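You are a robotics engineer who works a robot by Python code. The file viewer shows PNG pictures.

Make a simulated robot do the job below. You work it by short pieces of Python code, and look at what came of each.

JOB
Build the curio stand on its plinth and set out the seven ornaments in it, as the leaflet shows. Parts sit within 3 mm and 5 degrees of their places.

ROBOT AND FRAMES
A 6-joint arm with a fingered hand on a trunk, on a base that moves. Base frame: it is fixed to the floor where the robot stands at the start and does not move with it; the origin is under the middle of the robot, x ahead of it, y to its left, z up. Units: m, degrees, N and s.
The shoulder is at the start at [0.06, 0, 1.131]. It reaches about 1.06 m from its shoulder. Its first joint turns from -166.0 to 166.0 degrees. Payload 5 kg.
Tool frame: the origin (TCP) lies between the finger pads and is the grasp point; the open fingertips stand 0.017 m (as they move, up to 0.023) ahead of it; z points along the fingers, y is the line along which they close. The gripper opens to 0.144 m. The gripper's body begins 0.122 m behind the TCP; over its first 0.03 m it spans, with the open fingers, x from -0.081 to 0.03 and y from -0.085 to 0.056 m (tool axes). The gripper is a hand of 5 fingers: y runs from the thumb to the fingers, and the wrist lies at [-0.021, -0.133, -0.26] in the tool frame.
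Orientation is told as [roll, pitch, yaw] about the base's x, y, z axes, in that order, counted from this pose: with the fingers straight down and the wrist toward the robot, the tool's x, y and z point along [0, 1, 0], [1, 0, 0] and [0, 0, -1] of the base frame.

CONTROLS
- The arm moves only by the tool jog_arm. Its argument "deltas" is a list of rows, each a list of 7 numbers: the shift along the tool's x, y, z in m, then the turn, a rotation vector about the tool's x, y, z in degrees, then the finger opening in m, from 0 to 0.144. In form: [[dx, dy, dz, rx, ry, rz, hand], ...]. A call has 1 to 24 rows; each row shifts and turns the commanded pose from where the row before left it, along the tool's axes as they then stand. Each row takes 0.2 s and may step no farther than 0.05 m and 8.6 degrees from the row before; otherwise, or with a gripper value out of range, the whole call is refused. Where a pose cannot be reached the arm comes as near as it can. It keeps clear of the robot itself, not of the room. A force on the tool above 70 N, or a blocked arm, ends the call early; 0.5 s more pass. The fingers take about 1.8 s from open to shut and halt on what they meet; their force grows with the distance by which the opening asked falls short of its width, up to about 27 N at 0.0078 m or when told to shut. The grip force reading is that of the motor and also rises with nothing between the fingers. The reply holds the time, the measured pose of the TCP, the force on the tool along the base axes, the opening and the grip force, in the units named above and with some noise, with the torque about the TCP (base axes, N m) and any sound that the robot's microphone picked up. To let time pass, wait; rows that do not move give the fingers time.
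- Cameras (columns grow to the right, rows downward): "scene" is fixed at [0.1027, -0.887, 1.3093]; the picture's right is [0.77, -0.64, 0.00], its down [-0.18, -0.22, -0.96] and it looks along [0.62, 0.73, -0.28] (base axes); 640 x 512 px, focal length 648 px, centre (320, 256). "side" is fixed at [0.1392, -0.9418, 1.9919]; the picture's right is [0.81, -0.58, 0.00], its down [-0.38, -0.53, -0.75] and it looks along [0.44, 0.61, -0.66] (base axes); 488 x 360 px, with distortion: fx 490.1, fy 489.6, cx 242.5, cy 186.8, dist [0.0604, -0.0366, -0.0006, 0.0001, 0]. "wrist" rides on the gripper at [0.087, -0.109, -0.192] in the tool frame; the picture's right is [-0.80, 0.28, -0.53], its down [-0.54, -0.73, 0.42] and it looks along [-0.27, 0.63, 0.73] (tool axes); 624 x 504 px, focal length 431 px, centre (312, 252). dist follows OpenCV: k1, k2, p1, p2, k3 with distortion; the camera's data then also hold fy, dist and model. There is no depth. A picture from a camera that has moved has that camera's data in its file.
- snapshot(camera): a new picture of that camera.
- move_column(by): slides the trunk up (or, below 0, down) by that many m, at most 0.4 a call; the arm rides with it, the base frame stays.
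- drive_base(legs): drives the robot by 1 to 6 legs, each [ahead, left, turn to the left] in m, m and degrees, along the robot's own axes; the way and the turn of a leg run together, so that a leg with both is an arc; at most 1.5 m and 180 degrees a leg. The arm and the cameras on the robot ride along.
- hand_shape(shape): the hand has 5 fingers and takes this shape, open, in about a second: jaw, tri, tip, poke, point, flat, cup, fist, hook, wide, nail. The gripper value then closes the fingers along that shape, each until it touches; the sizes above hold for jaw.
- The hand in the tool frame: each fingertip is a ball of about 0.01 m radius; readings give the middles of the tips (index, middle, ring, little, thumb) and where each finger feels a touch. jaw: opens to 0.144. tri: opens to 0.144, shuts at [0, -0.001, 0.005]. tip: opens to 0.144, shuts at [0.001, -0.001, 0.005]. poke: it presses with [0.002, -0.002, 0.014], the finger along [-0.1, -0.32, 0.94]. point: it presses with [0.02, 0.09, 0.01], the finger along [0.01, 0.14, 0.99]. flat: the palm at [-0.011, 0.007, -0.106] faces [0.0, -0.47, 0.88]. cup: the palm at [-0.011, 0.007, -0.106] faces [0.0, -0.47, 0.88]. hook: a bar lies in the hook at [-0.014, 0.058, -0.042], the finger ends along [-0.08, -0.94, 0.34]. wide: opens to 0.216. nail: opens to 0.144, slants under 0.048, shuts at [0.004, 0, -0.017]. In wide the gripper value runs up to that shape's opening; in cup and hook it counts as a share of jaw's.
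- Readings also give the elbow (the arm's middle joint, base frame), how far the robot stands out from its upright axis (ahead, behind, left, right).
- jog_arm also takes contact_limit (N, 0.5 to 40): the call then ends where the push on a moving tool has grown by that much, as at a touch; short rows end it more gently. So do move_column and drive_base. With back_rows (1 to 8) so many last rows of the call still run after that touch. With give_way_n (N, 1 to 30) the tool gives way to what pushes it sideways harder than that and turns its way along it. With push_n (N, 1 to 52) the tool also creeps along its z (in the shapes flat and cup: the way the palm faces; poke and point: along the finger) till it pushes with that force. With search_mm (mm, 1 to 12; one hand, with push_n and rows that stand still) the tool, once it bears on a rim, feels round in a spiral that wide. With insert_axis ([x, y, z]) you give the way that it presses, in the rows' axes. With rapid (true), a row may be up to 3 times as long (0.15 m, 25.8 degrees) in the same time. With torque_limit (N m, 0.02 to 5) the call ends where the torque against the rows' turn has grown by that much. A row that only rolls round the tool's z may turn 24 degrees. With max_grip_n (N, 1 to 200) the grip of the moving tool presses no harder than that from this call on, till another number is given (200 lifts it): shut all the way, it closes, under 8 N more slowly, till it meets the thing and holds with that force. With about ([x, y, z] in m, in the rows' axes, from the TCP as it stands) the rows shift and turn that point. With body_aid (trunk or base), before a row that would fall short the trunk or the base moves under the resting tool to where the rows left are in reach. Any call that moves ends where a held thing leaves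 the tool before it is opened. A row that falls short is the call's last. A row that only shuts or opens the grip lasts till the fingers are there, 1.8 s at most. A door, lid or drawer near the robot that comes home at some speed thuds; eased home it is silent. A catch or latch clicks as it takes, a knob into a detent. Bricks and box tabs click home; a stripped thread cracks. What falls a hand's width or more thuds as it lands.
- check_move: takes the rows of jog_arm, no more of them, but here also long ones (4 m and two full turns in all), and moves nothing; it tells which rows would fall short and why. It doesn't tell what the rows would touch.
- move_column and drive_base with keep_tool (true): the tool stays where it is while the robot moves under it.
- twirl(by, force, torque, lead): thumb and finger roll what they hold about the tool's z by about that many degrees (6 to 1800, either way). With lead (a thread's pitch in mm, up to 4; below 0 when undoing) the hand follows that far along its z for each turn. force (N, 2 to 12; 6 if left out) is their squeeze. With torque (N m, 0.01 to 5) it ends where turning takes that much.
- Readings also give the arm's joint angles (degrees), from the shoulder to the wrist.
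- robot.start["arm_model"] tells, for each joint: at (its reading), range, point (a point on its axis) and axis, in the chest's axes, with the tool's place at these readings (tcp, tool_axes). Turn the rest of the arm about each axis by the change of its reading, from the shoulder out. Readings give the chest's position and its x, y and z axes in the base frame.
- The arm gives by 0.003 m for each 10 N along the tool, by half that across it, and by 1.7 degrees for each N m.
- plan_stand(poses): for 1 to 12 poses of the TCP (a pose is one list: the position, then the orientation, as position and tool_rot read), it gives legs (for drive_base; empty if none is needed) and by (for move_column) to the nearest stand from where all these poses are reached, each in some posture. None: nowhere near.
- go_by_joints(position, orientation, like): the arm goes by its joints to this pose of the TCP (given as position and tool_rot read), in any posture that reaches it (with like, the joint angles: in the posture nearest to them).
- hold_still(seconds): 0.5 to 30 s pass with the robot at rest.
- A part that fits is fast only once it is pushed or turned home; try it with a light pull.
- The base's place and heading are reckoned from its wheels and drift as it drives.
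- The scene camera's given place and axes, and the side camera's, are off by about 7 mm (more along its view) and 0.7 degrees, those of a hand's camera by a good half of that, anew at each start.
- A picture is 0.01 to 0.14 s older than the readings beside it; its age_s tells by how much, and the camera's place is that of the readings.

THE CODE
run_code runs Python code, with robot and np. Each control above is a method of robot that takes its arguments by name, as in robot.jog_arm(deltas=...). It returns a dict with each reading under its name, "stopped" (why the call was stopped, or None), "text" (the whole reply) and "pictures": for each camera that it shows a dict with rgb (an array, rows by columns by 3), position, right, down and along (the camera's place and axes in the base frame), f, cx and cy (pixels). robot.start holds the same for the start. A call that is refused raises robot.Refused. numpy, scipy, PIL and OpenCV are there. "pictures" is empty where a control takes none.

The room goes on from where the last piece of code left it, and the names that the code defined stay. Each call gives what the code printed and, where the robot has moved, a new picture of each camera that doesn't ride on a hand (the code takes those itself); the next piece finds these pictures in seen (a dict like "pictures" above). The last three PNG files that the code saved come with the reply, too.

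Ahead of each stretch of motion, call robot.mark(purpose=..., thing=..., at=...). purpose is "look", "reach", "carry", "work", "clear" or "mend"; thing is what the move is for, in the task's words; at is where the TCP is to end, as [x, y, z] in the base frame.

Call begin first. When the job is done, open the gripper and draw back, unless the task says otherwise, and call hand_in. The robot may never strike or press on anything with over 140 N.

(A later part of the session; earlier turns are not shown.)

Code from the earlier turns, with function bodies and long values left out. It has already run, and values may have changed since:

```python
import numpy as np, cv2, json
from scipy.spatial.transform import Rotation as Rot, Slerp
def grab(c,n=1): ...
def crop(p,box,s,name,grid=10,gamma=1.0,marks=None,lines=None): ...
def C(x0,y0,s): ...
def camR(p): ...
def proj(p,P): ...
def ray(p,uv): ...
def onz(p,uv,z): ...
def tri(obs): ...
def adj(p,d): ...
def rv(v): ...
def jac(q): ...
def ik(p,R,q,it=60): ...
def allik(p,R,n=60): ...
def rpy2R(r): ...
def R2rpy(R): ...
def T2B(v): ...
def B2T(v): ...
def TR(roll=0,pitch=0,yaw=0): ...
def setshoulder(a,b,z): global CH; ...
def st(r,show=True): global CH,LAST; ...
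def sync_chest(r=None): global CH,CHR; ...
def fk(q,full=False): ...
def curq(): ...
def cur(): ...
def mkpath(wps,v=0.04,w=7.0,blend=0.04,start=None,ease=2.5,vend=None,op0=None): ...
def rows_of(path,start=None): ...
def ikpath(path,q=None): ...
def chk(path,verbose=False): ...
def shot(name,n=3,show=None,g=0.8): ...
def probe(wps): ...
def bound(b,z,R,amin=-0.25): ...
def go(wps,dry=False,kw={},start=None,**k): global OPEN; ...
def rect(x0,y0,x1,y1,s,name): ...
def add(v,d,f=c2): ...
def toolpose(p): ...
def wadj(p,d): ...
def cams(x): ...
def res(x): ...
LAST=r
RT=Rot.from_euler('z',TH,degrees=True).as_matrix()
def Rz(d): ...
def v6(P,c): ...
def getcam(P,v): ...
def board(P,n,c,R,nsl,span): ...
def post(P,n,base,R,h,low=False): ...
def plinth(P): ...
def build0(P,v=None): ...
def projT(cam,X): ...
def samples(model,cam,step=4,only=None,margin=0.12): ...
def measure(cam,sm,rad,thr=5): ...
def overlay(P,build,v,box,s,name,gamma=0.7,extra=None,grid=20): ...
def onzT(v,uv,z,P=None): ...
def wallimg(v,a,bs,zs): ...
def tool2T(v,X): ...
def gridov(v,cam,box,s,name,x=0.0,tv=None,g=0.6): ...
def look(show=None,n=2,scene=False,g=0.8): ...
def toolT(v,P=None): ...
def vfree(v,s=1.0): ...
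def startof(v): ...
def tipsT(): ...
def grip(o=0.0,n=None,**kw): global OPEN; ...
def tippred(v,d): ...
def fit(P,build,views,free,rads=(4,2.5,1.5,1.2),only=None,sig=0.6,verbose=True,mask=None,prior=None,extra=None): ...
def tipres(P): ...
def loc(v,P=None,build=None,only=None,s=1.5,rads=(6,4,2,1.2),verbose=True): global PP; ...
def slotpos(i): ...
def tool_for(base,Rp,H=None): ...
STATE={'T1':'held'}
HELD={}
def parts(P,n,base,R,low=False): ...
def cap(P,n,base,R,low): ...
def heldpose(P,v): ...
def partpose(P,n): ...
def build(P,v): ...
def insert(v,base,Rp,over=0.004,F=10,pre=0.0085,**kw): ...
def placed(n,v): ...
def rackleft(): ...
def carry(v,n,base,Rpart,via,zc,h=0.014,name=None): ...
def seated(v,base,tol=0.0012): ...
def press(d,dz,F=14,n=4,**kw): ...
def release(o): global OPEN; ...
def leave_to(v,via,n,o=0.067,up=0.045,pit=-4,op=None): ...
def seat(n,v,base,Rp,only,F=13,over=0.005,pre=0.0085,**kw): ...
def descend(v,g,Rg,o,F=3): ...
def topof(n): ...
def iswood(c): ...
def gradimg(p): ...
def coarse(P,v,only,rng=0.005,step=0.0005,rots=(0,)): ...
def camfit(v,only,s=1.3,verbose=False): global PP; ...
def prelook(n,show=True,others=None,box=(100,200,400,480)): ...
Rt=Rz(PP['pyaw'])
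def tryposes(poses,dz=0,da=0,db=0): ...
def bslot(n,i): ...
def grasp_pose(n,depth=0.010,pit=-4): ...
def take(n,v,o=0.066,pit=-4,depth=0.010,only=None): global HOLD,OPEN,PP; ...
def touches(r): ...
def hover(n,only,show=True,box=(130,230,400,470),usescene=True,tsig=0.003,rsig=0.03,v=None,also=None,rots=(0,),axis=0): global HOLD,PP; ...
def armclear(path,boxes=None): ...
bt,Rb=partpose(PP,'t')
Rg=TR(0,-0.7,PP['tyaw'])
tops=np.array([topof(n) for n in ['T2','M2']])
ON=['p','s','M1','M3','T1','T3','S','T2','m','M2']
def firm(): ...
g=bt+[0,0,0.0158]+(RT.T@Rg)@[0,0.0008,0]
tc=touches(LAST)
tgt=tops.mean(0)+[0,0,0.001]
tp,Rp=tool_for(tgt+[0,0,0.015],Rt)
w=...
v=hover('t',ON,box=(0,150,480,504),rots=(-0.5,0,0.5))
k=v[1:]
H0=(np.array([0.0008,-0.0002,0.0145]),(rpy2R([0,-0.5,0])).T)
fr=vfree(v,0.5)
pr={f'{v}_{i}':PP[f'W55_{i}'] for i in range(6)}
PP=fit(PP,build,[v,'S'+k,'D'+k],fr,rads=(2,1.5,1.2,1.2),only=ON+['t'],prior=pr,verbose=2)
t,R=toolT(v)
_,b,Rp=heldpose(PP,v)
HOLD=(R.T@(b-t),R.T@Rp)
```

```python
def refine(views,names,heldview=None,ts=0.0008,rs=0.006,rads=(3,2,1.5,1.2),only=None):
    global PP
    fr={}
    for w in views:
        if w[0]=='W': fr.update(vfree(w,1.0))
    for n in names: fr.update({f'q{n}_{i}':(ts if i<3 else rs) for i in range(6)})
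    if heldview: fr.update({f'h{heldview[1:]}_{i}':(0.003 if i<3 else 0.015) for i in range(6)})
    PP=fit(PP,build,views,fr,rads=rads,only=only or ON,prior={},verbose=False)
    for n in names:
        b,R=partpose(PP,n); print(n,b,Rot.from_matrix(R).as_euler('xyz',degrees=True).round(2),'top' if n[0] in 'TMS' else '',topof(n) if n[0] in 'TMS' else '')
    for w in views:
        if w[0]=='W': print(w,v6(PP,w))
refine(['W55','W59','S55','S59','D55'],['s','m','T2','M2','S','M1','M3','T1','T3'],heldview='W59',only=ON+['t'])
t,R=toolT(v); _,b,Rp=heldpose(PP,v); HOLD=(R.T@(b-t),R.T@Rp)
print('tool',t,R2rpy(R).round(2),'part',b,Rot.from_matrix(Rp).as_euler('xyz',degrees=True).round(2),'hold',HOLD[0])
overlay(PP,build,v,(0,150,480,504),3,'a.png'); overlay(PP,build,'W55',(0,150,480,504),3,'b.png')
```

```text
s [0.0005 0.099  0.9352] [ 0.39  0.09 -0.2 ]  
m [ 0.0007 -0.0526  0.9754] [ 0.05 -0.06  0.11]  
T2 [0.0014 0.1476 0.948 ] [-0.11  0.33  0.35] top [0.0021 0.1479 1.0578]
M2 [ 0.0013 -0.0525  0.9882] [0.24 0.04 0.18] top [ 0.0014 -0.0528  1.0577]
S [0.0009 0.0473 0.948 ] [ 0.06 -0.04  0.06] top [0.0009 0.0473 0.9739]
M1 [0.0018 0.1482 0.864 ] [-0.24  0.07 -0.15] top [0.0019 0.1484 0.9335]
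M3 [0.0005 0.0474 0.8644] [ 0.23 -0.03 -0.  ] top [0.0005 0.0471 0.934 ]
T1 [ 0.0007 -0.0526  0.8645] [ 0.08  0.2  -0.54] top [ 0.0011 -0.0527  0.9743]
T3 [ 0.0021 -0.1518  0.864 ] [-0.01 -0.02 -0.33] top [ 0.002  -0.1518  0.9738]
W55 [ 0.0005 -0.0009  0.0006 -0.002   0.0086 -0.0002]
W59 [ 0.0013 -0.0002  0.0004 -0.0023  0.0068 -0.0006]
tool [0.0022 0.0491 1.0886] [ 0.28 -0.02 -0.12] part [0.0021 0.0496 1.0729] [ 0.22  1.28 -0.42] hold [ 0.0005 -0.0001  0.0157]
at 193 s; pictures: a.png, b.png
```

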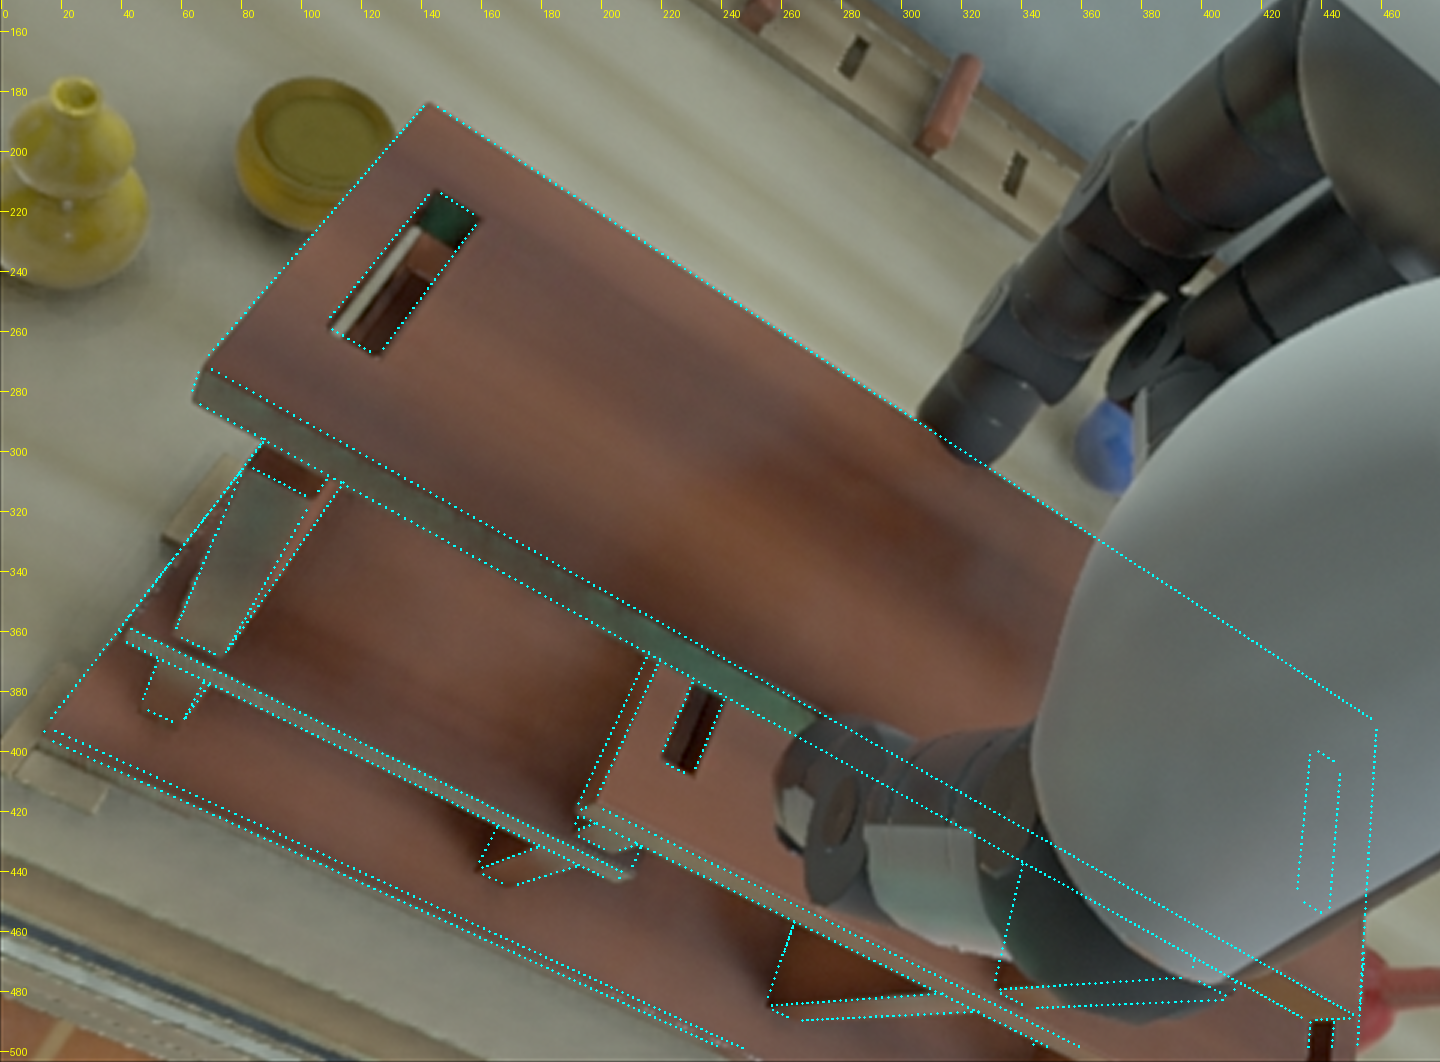

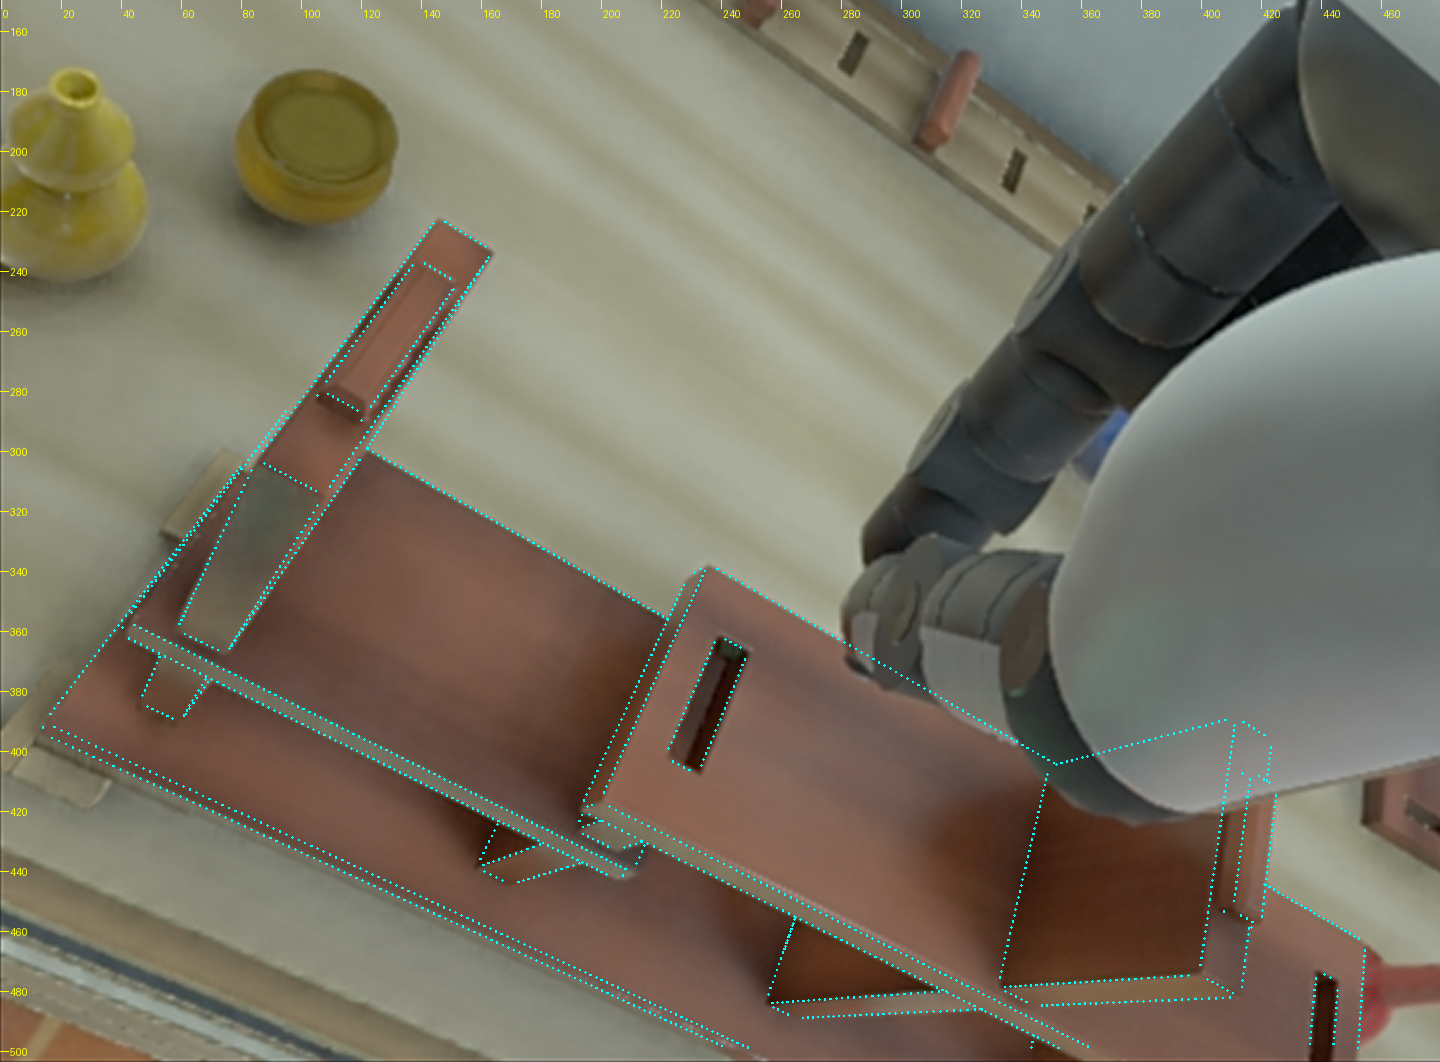

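```python
tops=np.array([topof(n) for n in ['T2','M2']]); tgt=tops.mean(0)+[0,0,0.001]; d=tops[0]-tops[1]; Rt2=Rz(np.degrees(np.arctan2(-d[0],d[1]))); print(tgt)
insert(v,tgt,Rt2,F=14,over=0.005)
vprev=v; v=look(scene=True); k=v[1:]
for i in range(6): PP[f'{v}_{i}']=PP[f'{vprev}_{i}']
t,R=toolT(v); HELD[k]=('t',t+R@HOLD[0],R@HOLD[1])
fr=vfree(v,1); fr.update({f'h{k}_{i}':(0.002 if i<3 else 0.015) for i in range(6)})
PP=fit(PP,build,[v,'S'+k,'D'+k],fr,rads=(3,2,1.5,1.2),only=ON+['t'],prior={f'{v}_{i}':PP[f'{vprev}_{i}'] for i in range(6)},verbose=2)
seated(v,tgt)
overlay(PP,build,v,(0,150,480,504),3,'a.png'); overlay(PP,build,'S'+k,(175,180,335,290),7,'b.png')
```

```text
[0.0017 0.0475 1.0588]
t=194.7 T [0.0027 0.0463 1.0739] rpyT [-0.3 -1.6 -0.2] F [-0.2, 0.3, 6.9] open 0.0524 gf 27.0 q [2.4, -26.5, 0.0, 121.1, -13.0, 54.6, -17.2] stop None
    ['touch: [[0.0008, 0.031, 0.0059], -, -, -, [0.0013, -0.0286, 0.0044]]', "joints allow a turn about the tool's z of: [150.0, -110.0]"]
left to go by readings -0.0004 torque [-0.08, 0.2, 0.01]
{'W60': (555, 0.2), 'S60': (614, 0.17), 'D60': (186, 0.28)}
W60_0=0.0021(0.0002); W60_1=0.0000(0.0002); W60_2=0.0003(0.0002); W60_3=-0.0029(0.0007); W60_4=0.0108(0.0006); W60_5=-0.0007(0.0005); h60_0=0.0001(0.0001); h60_1=0.0001(0.0001); h60_2=-0.0002(0.0001); h60_3=0.0006(0.0016); h60_4=0.0137(0.0024); h60_5=0.0005(0.0011)
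seat error [ 0.0006 -0.0002  0.    ] tilt 0.92
at 195 s; pictures: scene, side, a.png, b.png
```

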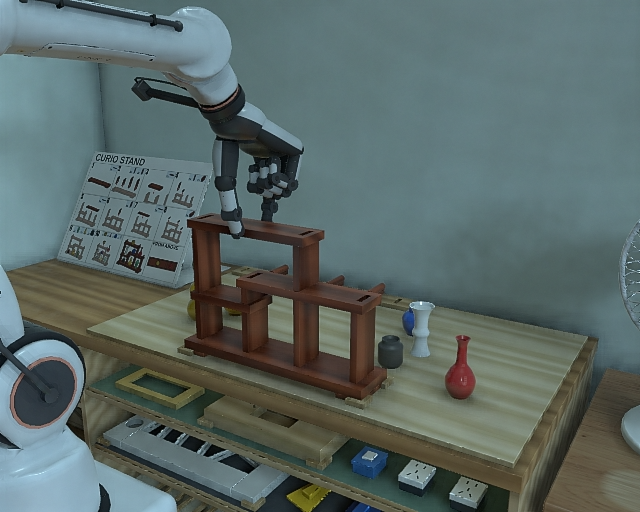

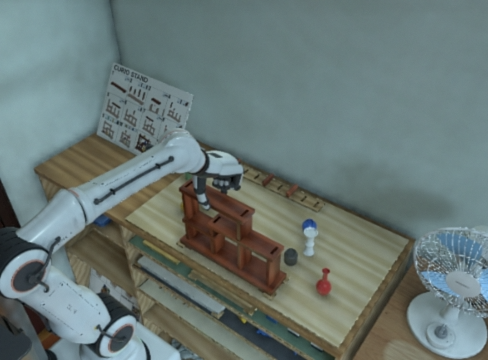

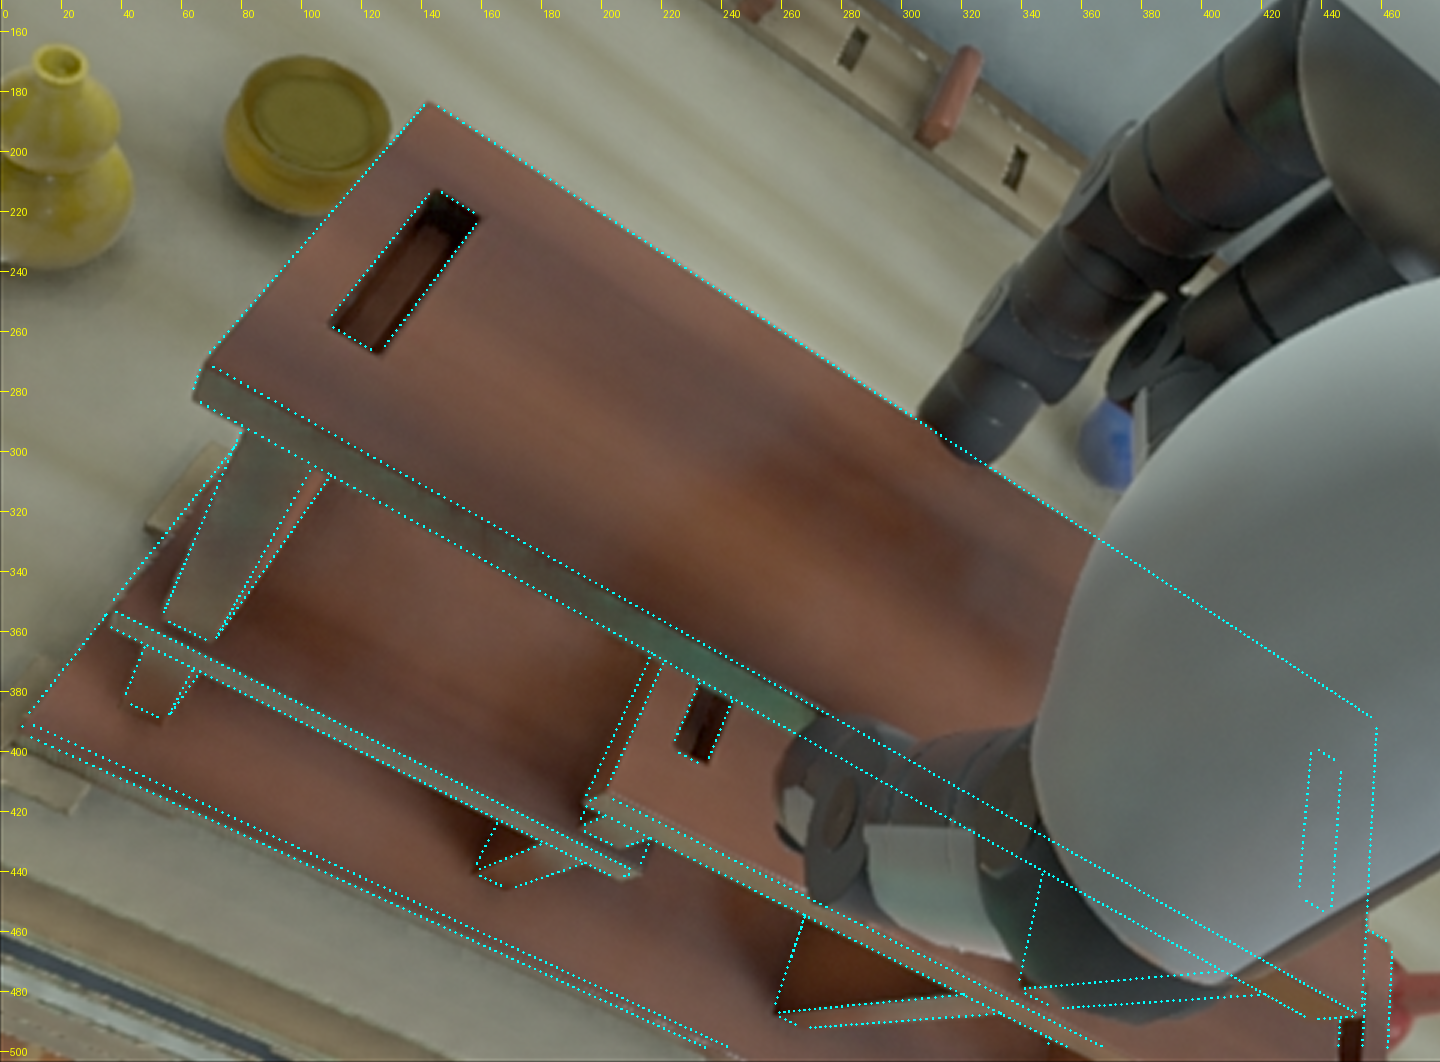

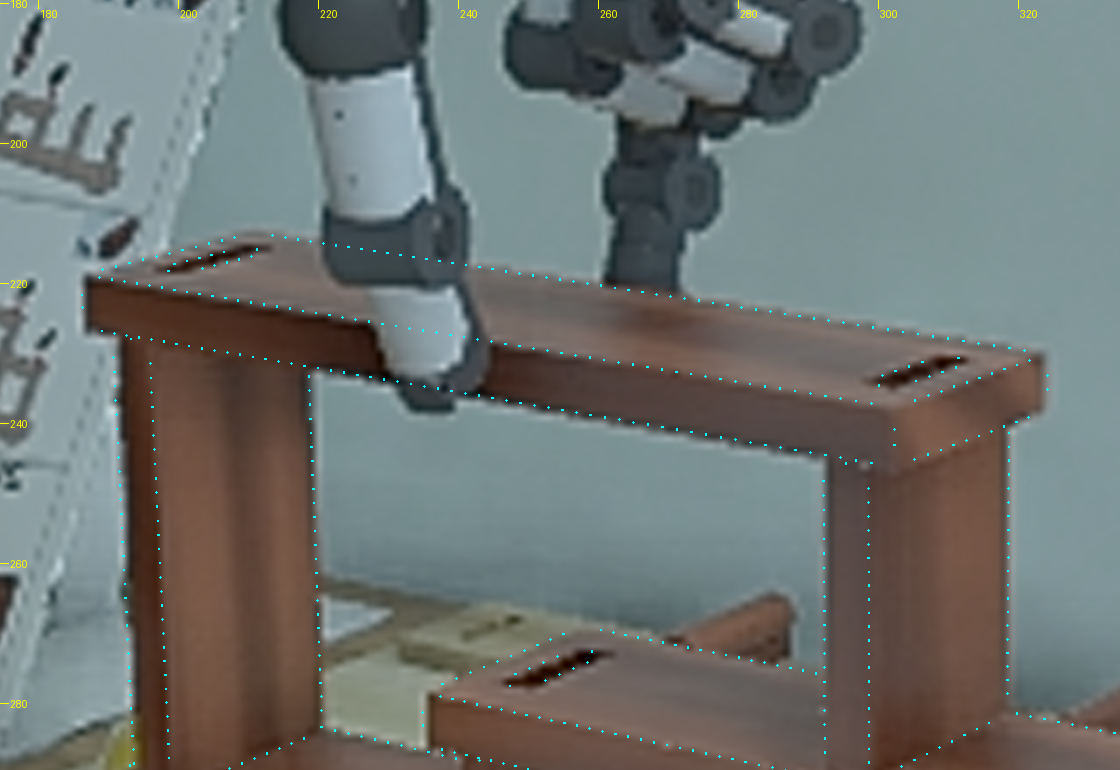

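```python
_samples=samples
def occluded(model,n,XX,eye):
    bad=np.zeros(len(XX),bool)
    for n2,(cb_,hb,Rb,kb) in model.items():
        if n2==n or kb in('slot','rev'): continue
        o_=(XX-cb_)@Rb; d_=(eye-XX)@Rb; d_[np.abs(d_)<1e-9]=1e-9; hh=hb-2e-4
        t1=(-hh-o_)/d_; t2=(hh-o_)/d_; tn=np.minimum(t1,t2).max(1); tf=np.maximum(t1,t2).min(1)
        bad|=(tn<tf)&(tf>0.002)&(tn<1)
    return bad
def samples(model,cam,step=4,only=None,margin=0.12):
    m2={n:(m if m[3]!='cyl' else (m[0],m[1]*[1,0.9,0.9],m[2],'occ')) for n,m in model.items()}
    out=_samples(m2,cam,step,only); eye=B2T(cam['position']); Hh,Ww=cam['rgb'].shape[:2]
    for n,(c,h,R,kind) in model.items():
        if kind!='cyl' or (only and n.split('.')[0] not in only): continue
        if (T2B(c)-cam['position'])@cam['along']<0.05: continue
        e=R.T@(eye-c); p0=np.arctan2(e[2],e[1]); dp=np.arccos(min(1,h[1]/np.hypot(e[1],e[2]))); px=cam['f']/np.linalg.norm(e)
        U=[];Tn=[];S=[]
        for ph in (p0-dp,p0+dp):
            for x in np.linspace(-0.9,0.9,max(3,int(2*h[0]*px*0.8/step))): U.append([x,np.cos(ph),np.sin(ph)]); Tn.append([1,0,0]); S.append(1)
        for sx in (-1,1):
            near=e[0]*sx>h[0]
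            for ph in p0+np.linspace(-np.pi,np.pi,max(4,int(6.28*h[1]*px/step*1.5)),endpoint=False):
                facing=np.cos(ph-p0)>np.cos(dp)
                if near and not facing and np.sin(ph)<-0.3: continue
                if near or facing: U.append([sx,np.cos(ph),np.sin(ph)]); Tn.append([0,-np.sin(ph),np.cos(ph)]); S.append(int(near!=facing))
        U=np.array(U); X=c+(U*h)@R.T; q=projT(cam,X); tg=projT(cam,X+1e-4*np.array(Tn)@R.T)-q; tg/=np.linalg.norm(tg,axis=1)[:,None]; nr=tg[:,::-1]*[-1,1]
        nr*=np.sign(((q-projT(cam,c))*nr).sum(1))[:,None]
        ok=(q[:,0]>4)&(q[:,0]<Ww-5)&(q[:,1]>4)&(q[:,1]<Hh-5)&~occluded(model,n,X,eye)
        out+=[(n,U[i],q[i],nr[i],S[i]) for i in np.where(ok)[0]]
    return out
PP.update(cr=0.008,cz=0.013,cL=0.056,cy=0.,cT=0.0114,hC=0.021)
def cap(P,n,base,R,low):
    o={n:(base+R@[0,0,P['cz']/2],np.array([P['uW']/2,P['cT']/2,P['cz']/2]),R,'box'),
       n+'.c':(base+R@[0,P['cy'],P['cz']],np.array([P['cL']/2,P['cr'],P['cr']]),R,'cyl')}
    if low: o[n+'.b']=(base+R@[0,0,-P['th']/2],np.array([P['tl']/2,P['tw']/2,P['th']/2]),R,'tenb')
    return o
for n,b in dict(C1=0.2633,C2=0.1133,C3=0.0133).items(): PP[n+'a']=0.3686; PP[n+'b']=b
def buildC(P,v):
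    o={}
    for n in ['C1','C2','C3']: o.update(cap(P,n,np.array([P[n+'a'],P[n+'b'],P['rz']]),Rz(P[n+'yaw']),False))
    return o
fr=dict(cr=0.002,cz=0.003,cL=0.002,cy=0.002,cT=0.002)
for n in ['C1','C2','C3']: fr.update({n+'a':0.001,n+'b':0.001,n+'yaw':0.5})
PP=fit(PP,buildC,['S','W4','W5','W16','W30','W36','W41','W45','W49'],fr,rads=(4,3,2,1.5,1.2))
overlay(PP,buildC,'W41',(140,250,260,380),8,'a.png',grid=10); overlay(PP,buildC,'W45',(230,20,390,160),7,'b.png',grid=10); overlay(PP,buildC,'W30',(0,190,260,460),4,'c.png')
```

```text
{'S': (71, 0.38), 'W4': (56, 0.5), 'W5': (65, 0.48), 'W16': (101, 0.29), 'W30': (128, 0.3), 'W36': (58, 0.39), 'W41': (78, 0.33), 'W45': (84, 0.56), 'W49': (96, 0.34)}
cr=0.0076(0.0000); cz=0.0138(0.0001); cL=0.0583(0.0001); cy=-0.0003(0.0001); cT=0.0117(0.0001); C1a=0.3691(0.0001); C1b=0.2633(0.0001); C1yaw=0.1021(0.1599); C2a=0.3693(0.0001); C2b=0.1137(0.0001); C2yaw=-0.3589(0.1114); C3a=0.3690(0.0001); C3b=0.0137(0.0001); C3yaw=-0.1858(0.1475)
at 195 s; pictures: a.png, b.png, c.png
```

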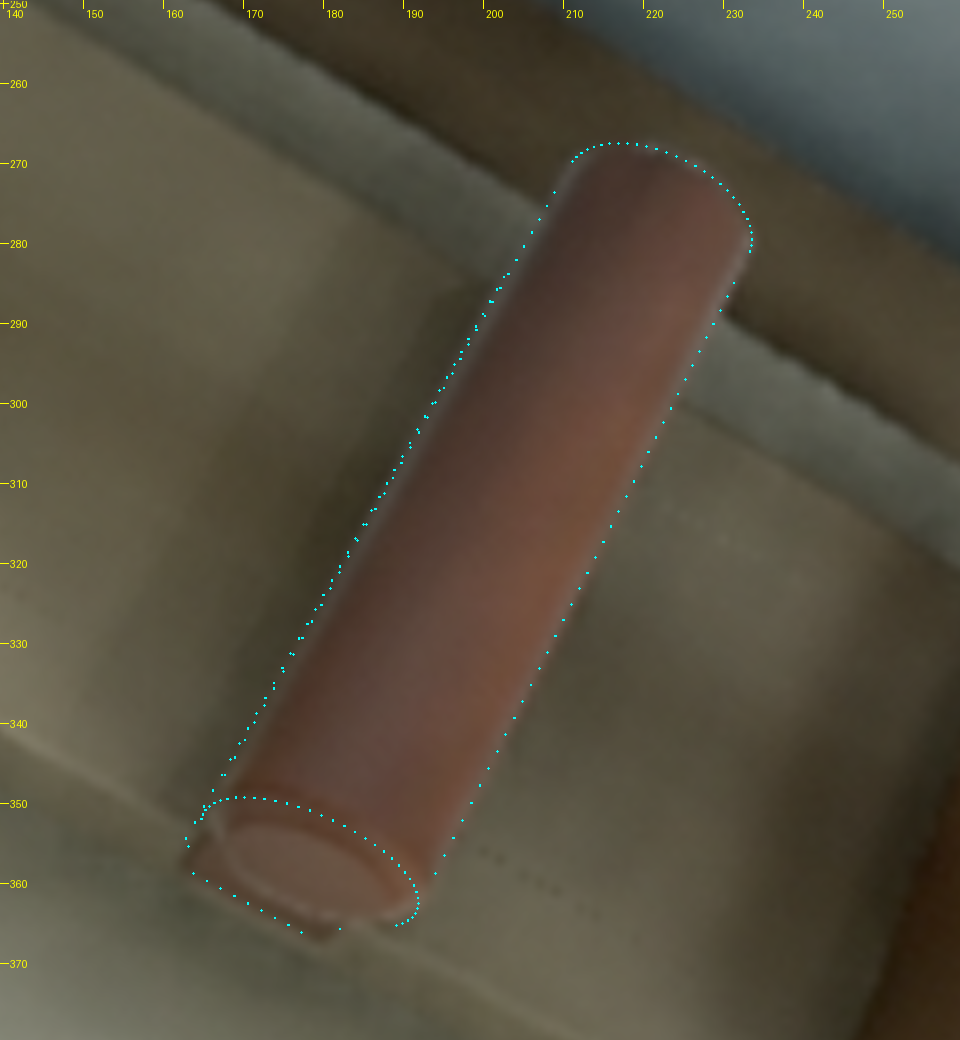

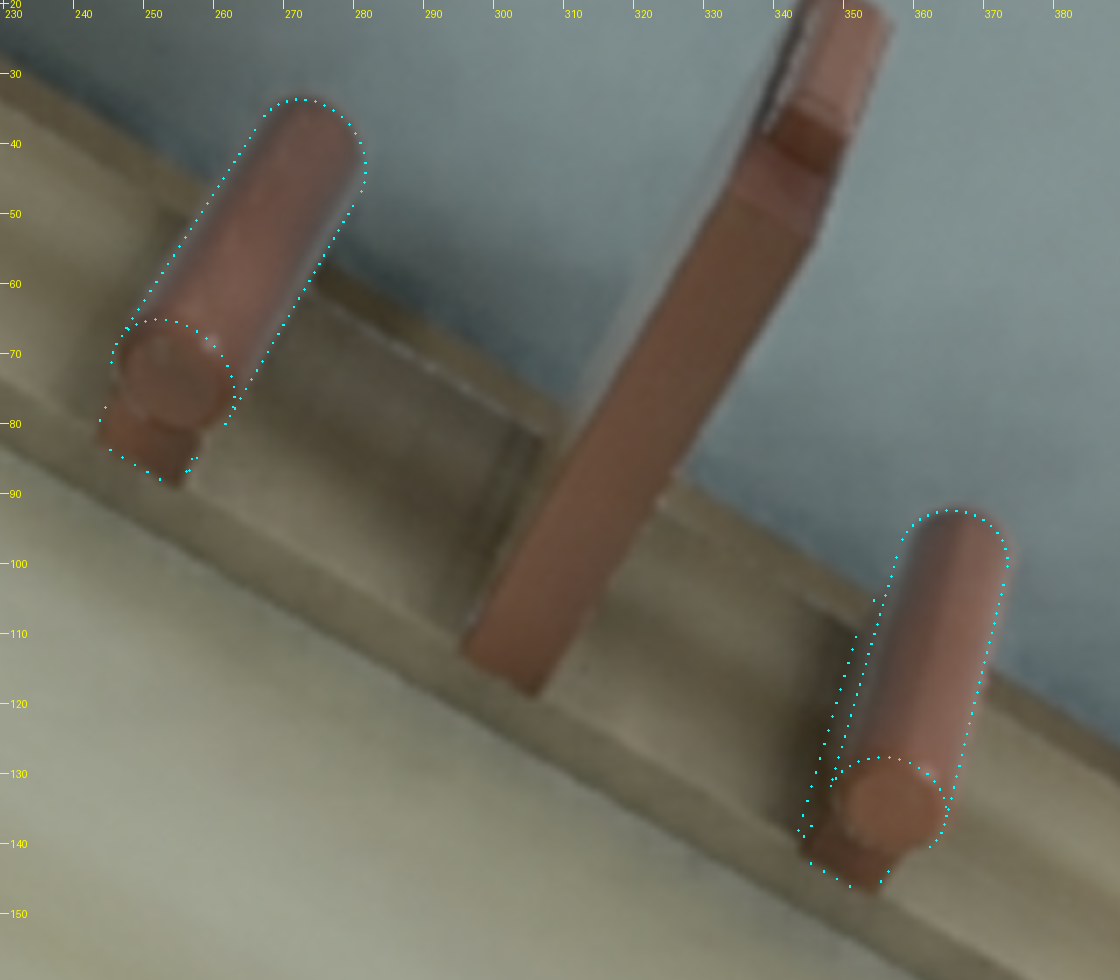

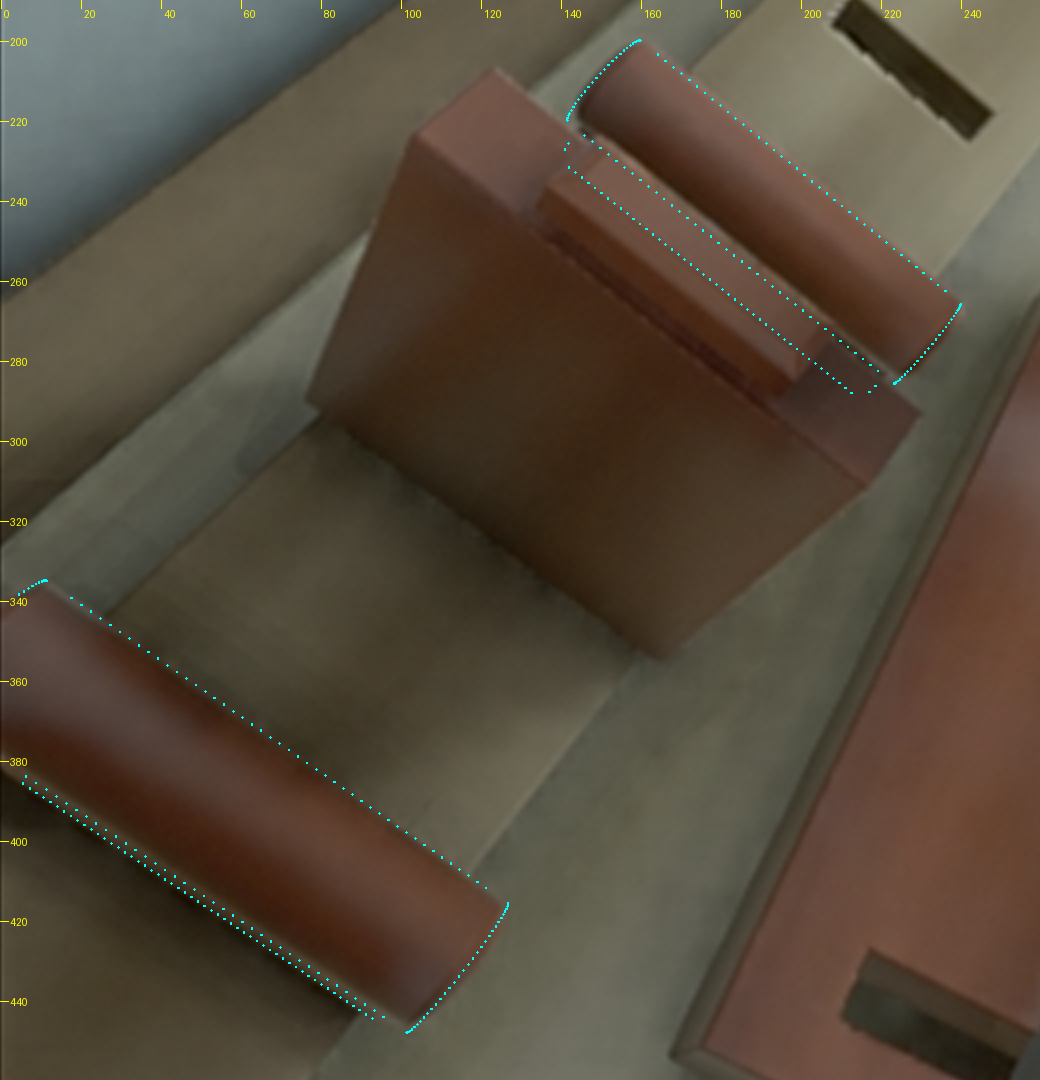

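```python
placed('t',v); STATE['t']=('at',STATE['t'][1],Rt2)
def grasp_pose(n,depth=0.010,pit=-4):
    b,R=partpose(PP,n); return b+[-0.0008,0,0.0185],RT@R@rpy2R([0,pit,0])
for n in ['C1','C2','C3']:
    g,Rg=grasp_pose(n); print(n,armclear(mkpath([((0.15,g[1],1.12),Rg,0),(g,Rg,0)])))
leave_to(v,[(0.13,0.14,1.125)],'C1',o=0.070,op=0.073,up=0.03)
v=prelook('C1',others=['C1','C2','C3'])
```

```text
C1 (np.float64(0.035), 17, 't')
C2 (np.float64(0.04), 14, 't')
C3 (np.float64(0.041), 14, 't')
t=196.4 T [0.0013 0.0466 1.0724] rpyT [-0.2 -1.7 -0.1] F [0.5, -0.7, -0.2] open 0.0726 gf 0.2 q [2.3, -26.6, 0.0, 121.5, -12.9, 54.2, -16.9] stop None
    ["joints allow a turn about the tool's z of: [140.0, -110.0]"]
t=200.1 T [0.3663 0.2613 0.908 ] rpyT [-0.1 -4.6  0.2] F [0.2, -0.3, -0.6] open 0.07 gf 0.1 q [-17.5, 41.6, 0.0, 63.8, -30.8, 41.9, 18.7] stop None
    ["joints allow a turn about the tool's z of: [50.0, -60.0]"]
{'W61': (102, 0.29)}

W61 tool [0.3681 0.2627 0.9072] [ 0.12 -4.56  0.38] corr [ 0.002   0.0001 -0.001   0.0054 -0.0002  0.0024]
at 200 s; pictures: scene, side, a.png
```

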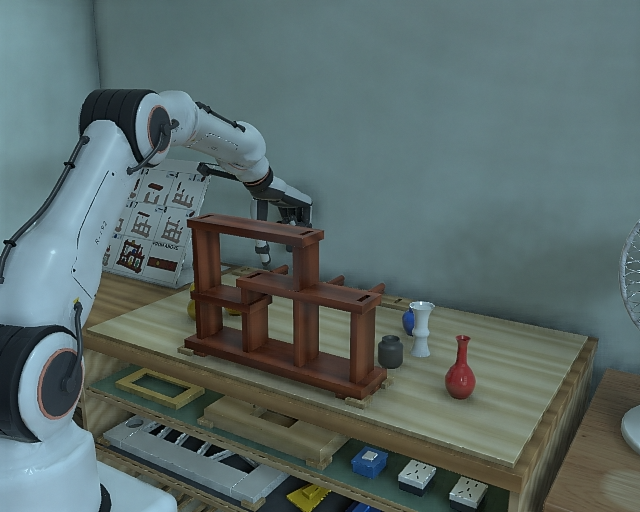

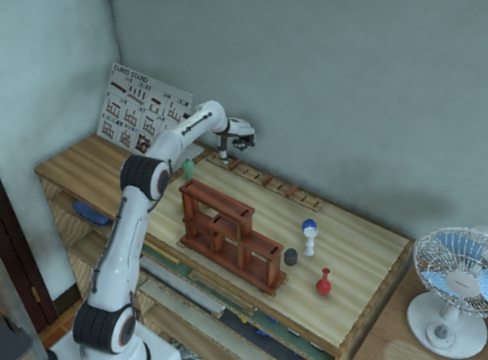

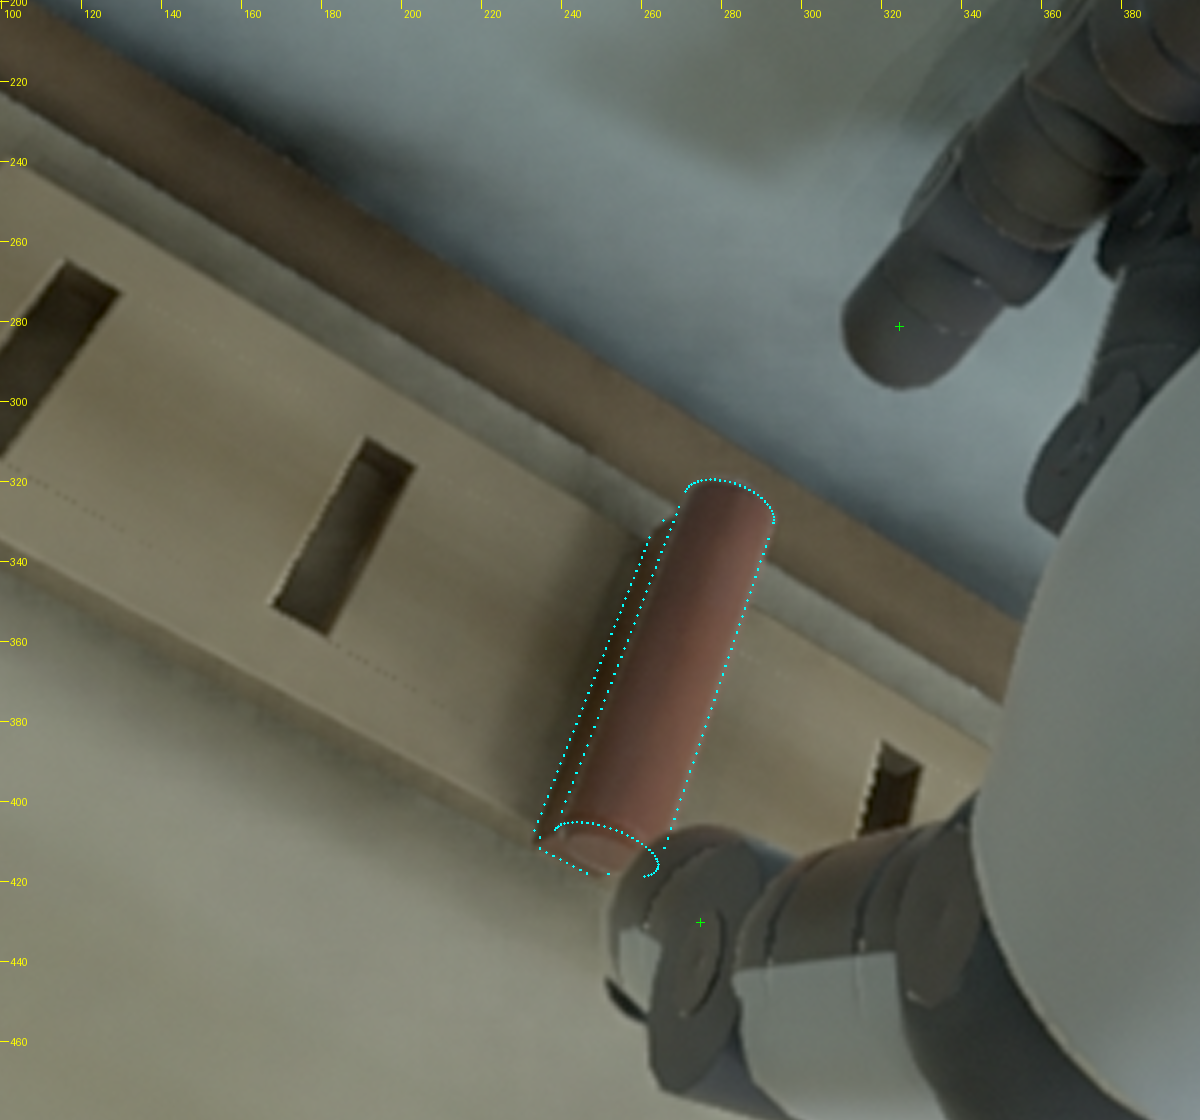

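```python
v=take('C1',v,o=0.069); assert firm()
tgt=bslot('t',0); print(tgt)
carry(v,'C1',tgt,Rt2,[(0.19,0.18,1.115)],0.94,h=0.015)
ON=['p','s','M1','M3','T1','T3','S','T2','m','M2','t']
v=hover('C1',['t','T2','M2'])
```

```text
t=201.9 T [0.3666 0.2623 0.8665] rpyT [-0.6 -4.1  0.2] F [0.0, -0.7, -0.5] open 0.0687 gf 0.0 q [-17.6, 43.9, 0.0, 65.6, -32.0, 38.0, 22.3] stop None
    ["joints allow a turn about the tool's z of: [50.0, -70.0]"]
t=203.4 T [0.3668 0.2622 0.8666] rpyT [-0.7 -4.1  0.2] F [2.5, 0.9, -0.2] open 0.0526 gf 27.0 q [-17.6, 43.8, 0.0, 65.7, -32.1, 37.9, 22.5] stop None
    ['mean force: [1.29, 0.38, 0.01]', 'touch: [[0.0001, 0.0296, 0.0047], -, -, -, [-0.0006, -0.0311, 0.0033]]', "joints allow a turn about the tool's z of: [50.0, -70.0]"]
   tips [[-0.0004, 0.0371, 0.0055], [0.0001, -0.0384, 0.0046]] torque [0.01, 0.0, 0.03]
{'W62': (82, 0.14)}

tool [0.3693 0.2645 0.8664] hold [-0.001  -0.0015  0.0175]
[0.0027 0.1473 1.0715]
t=208.0 T [-0.0029  0.1526  1.1049] rpyT [-0.3 -4.  -0.3] F [0.0, 0.0, -0.6] open 0.0511 gf 26.9 q [-19.0, -26.2, 0.0, 117.6, -32.5, 59.2, 9.7] stop None
    ['touch: [[-0.0002, 0.0287, 0.0049], -, -, -, [0.0014, -0.0314, 0.0047]]', "joints allow a turn about the tool's z of: [120.0, -120.0]"]
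{'W63': (237, 0.22), 'S63': (201, 0.22), 'D63': (75, 0.4), 'x': (1, 0.84)}
h63_0=-0.0005(0.0003); h63_1=0.0001(0.0002); h63_2=-0.0001(0.0003); h63_3=0.0198(0.0076); h63_4=0.0047(0.0050); h63_5=-0.0043(0.0035)
tool [-0.0016  0.152   1.1032] [-0.38 -3.88 -0.24] part [-0.003   0.152   1.0866] [ 1.2   0.37 -1.21] hold [ 0.0001 -0.0026  0.0164] coarse [0.     0.0005 0.    ] 0
at 208 s; pictures: scene, side, a.png, b.png
```

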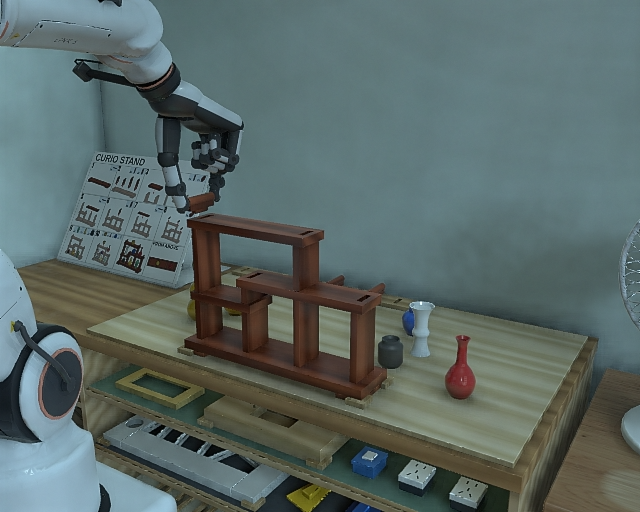

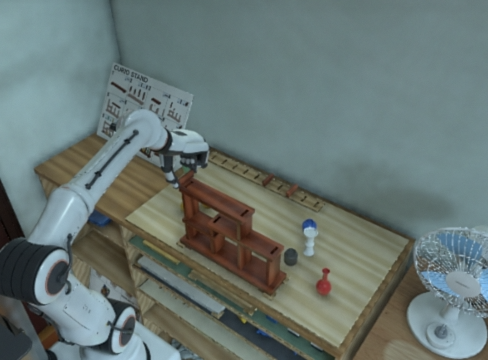

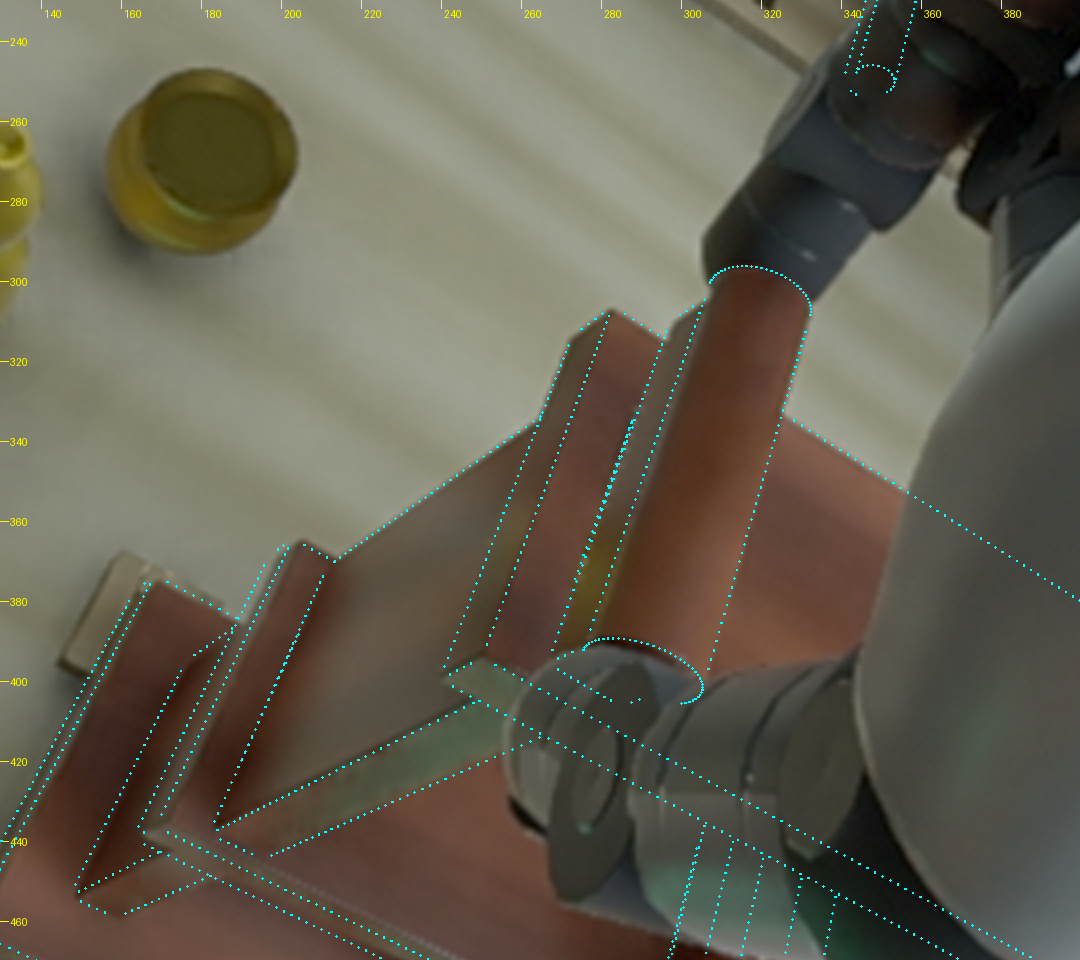

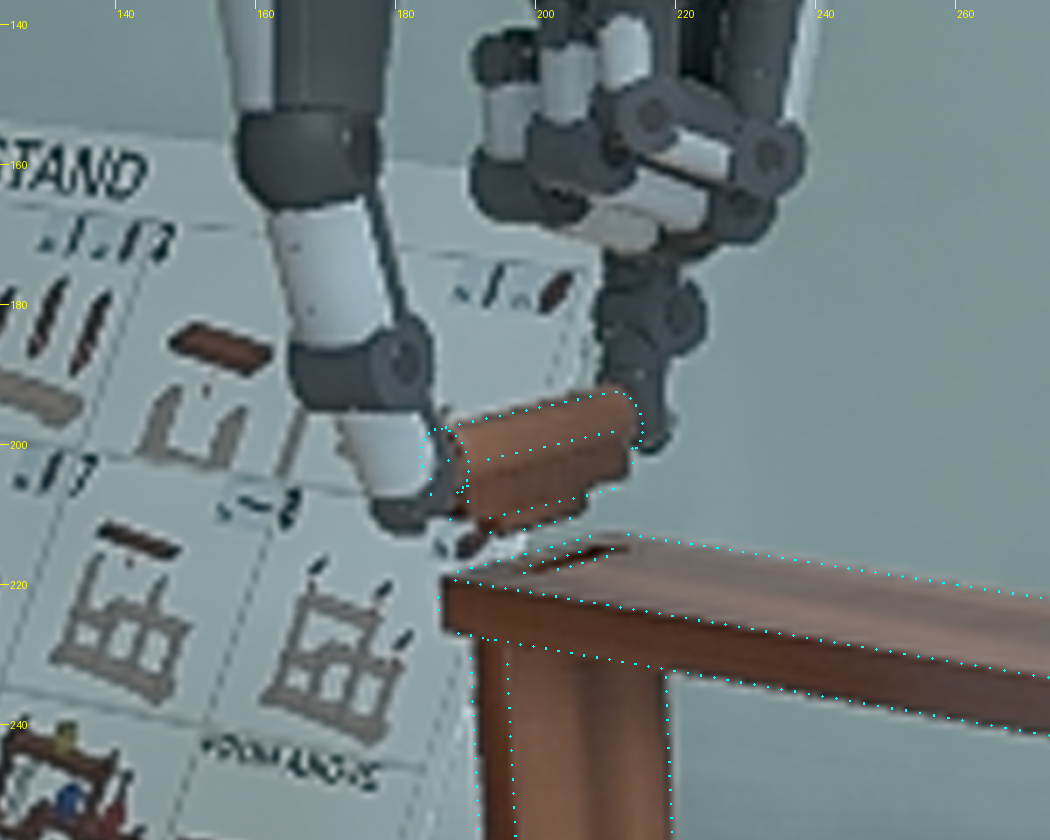

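```python
insert(v,tgt,Rt2,F=14,over=0.004)
v=hover('C1',['t','T2','M2']); seated(v,tgt)
```

```text
t=209.9 T [0.0032 0.148  1.0891] rpyT [-1.3 -4.4  0.7] F [-0.7, 0.1, 7.6] open 0.0511 gf 27.0 q [-18.4, -25.7, 0.0, 119.5, -32.3, 55.7, 10.1] stop None
    ['touch: [[0.0004, 0.0291, 0.005], -, -, -, [0.001, -0.0303, 0.0047]]', "joints allow a turn about the tool's z of: [130.0, -120.0]"]
left to go by readings -0.0007 torque [-0.13, 0.23, 0.02]
{'W64': (220, 0.19), 'S64': (193, 0.21), 'D64': (72, 0.35), 'x': (1, 1.59)}
h64_0=-0.0009(0.0003); h64_1=0.0004(0.0002); h64_2=0.0005(0.0003); h64_3=-0.0006(0.0159); h64_4=0.0096(0.0050); h64_5=0.0037(0.0035)
tool [0.0044 0.1477 1.0887] [-1.3  -4.33  0.69] part [0.0034 0.1472 1.0723] [ 0.22  0.44 -0.15] hold [-0.0001 -0.0022  0.0163] coarse [ 0.001  -0.0005  0.    ] 0
seat error [ 0.0008 -0.0001  0.0008] tilt 0.51
at 210 s; pictures: scene, side, a.png, b.png
```

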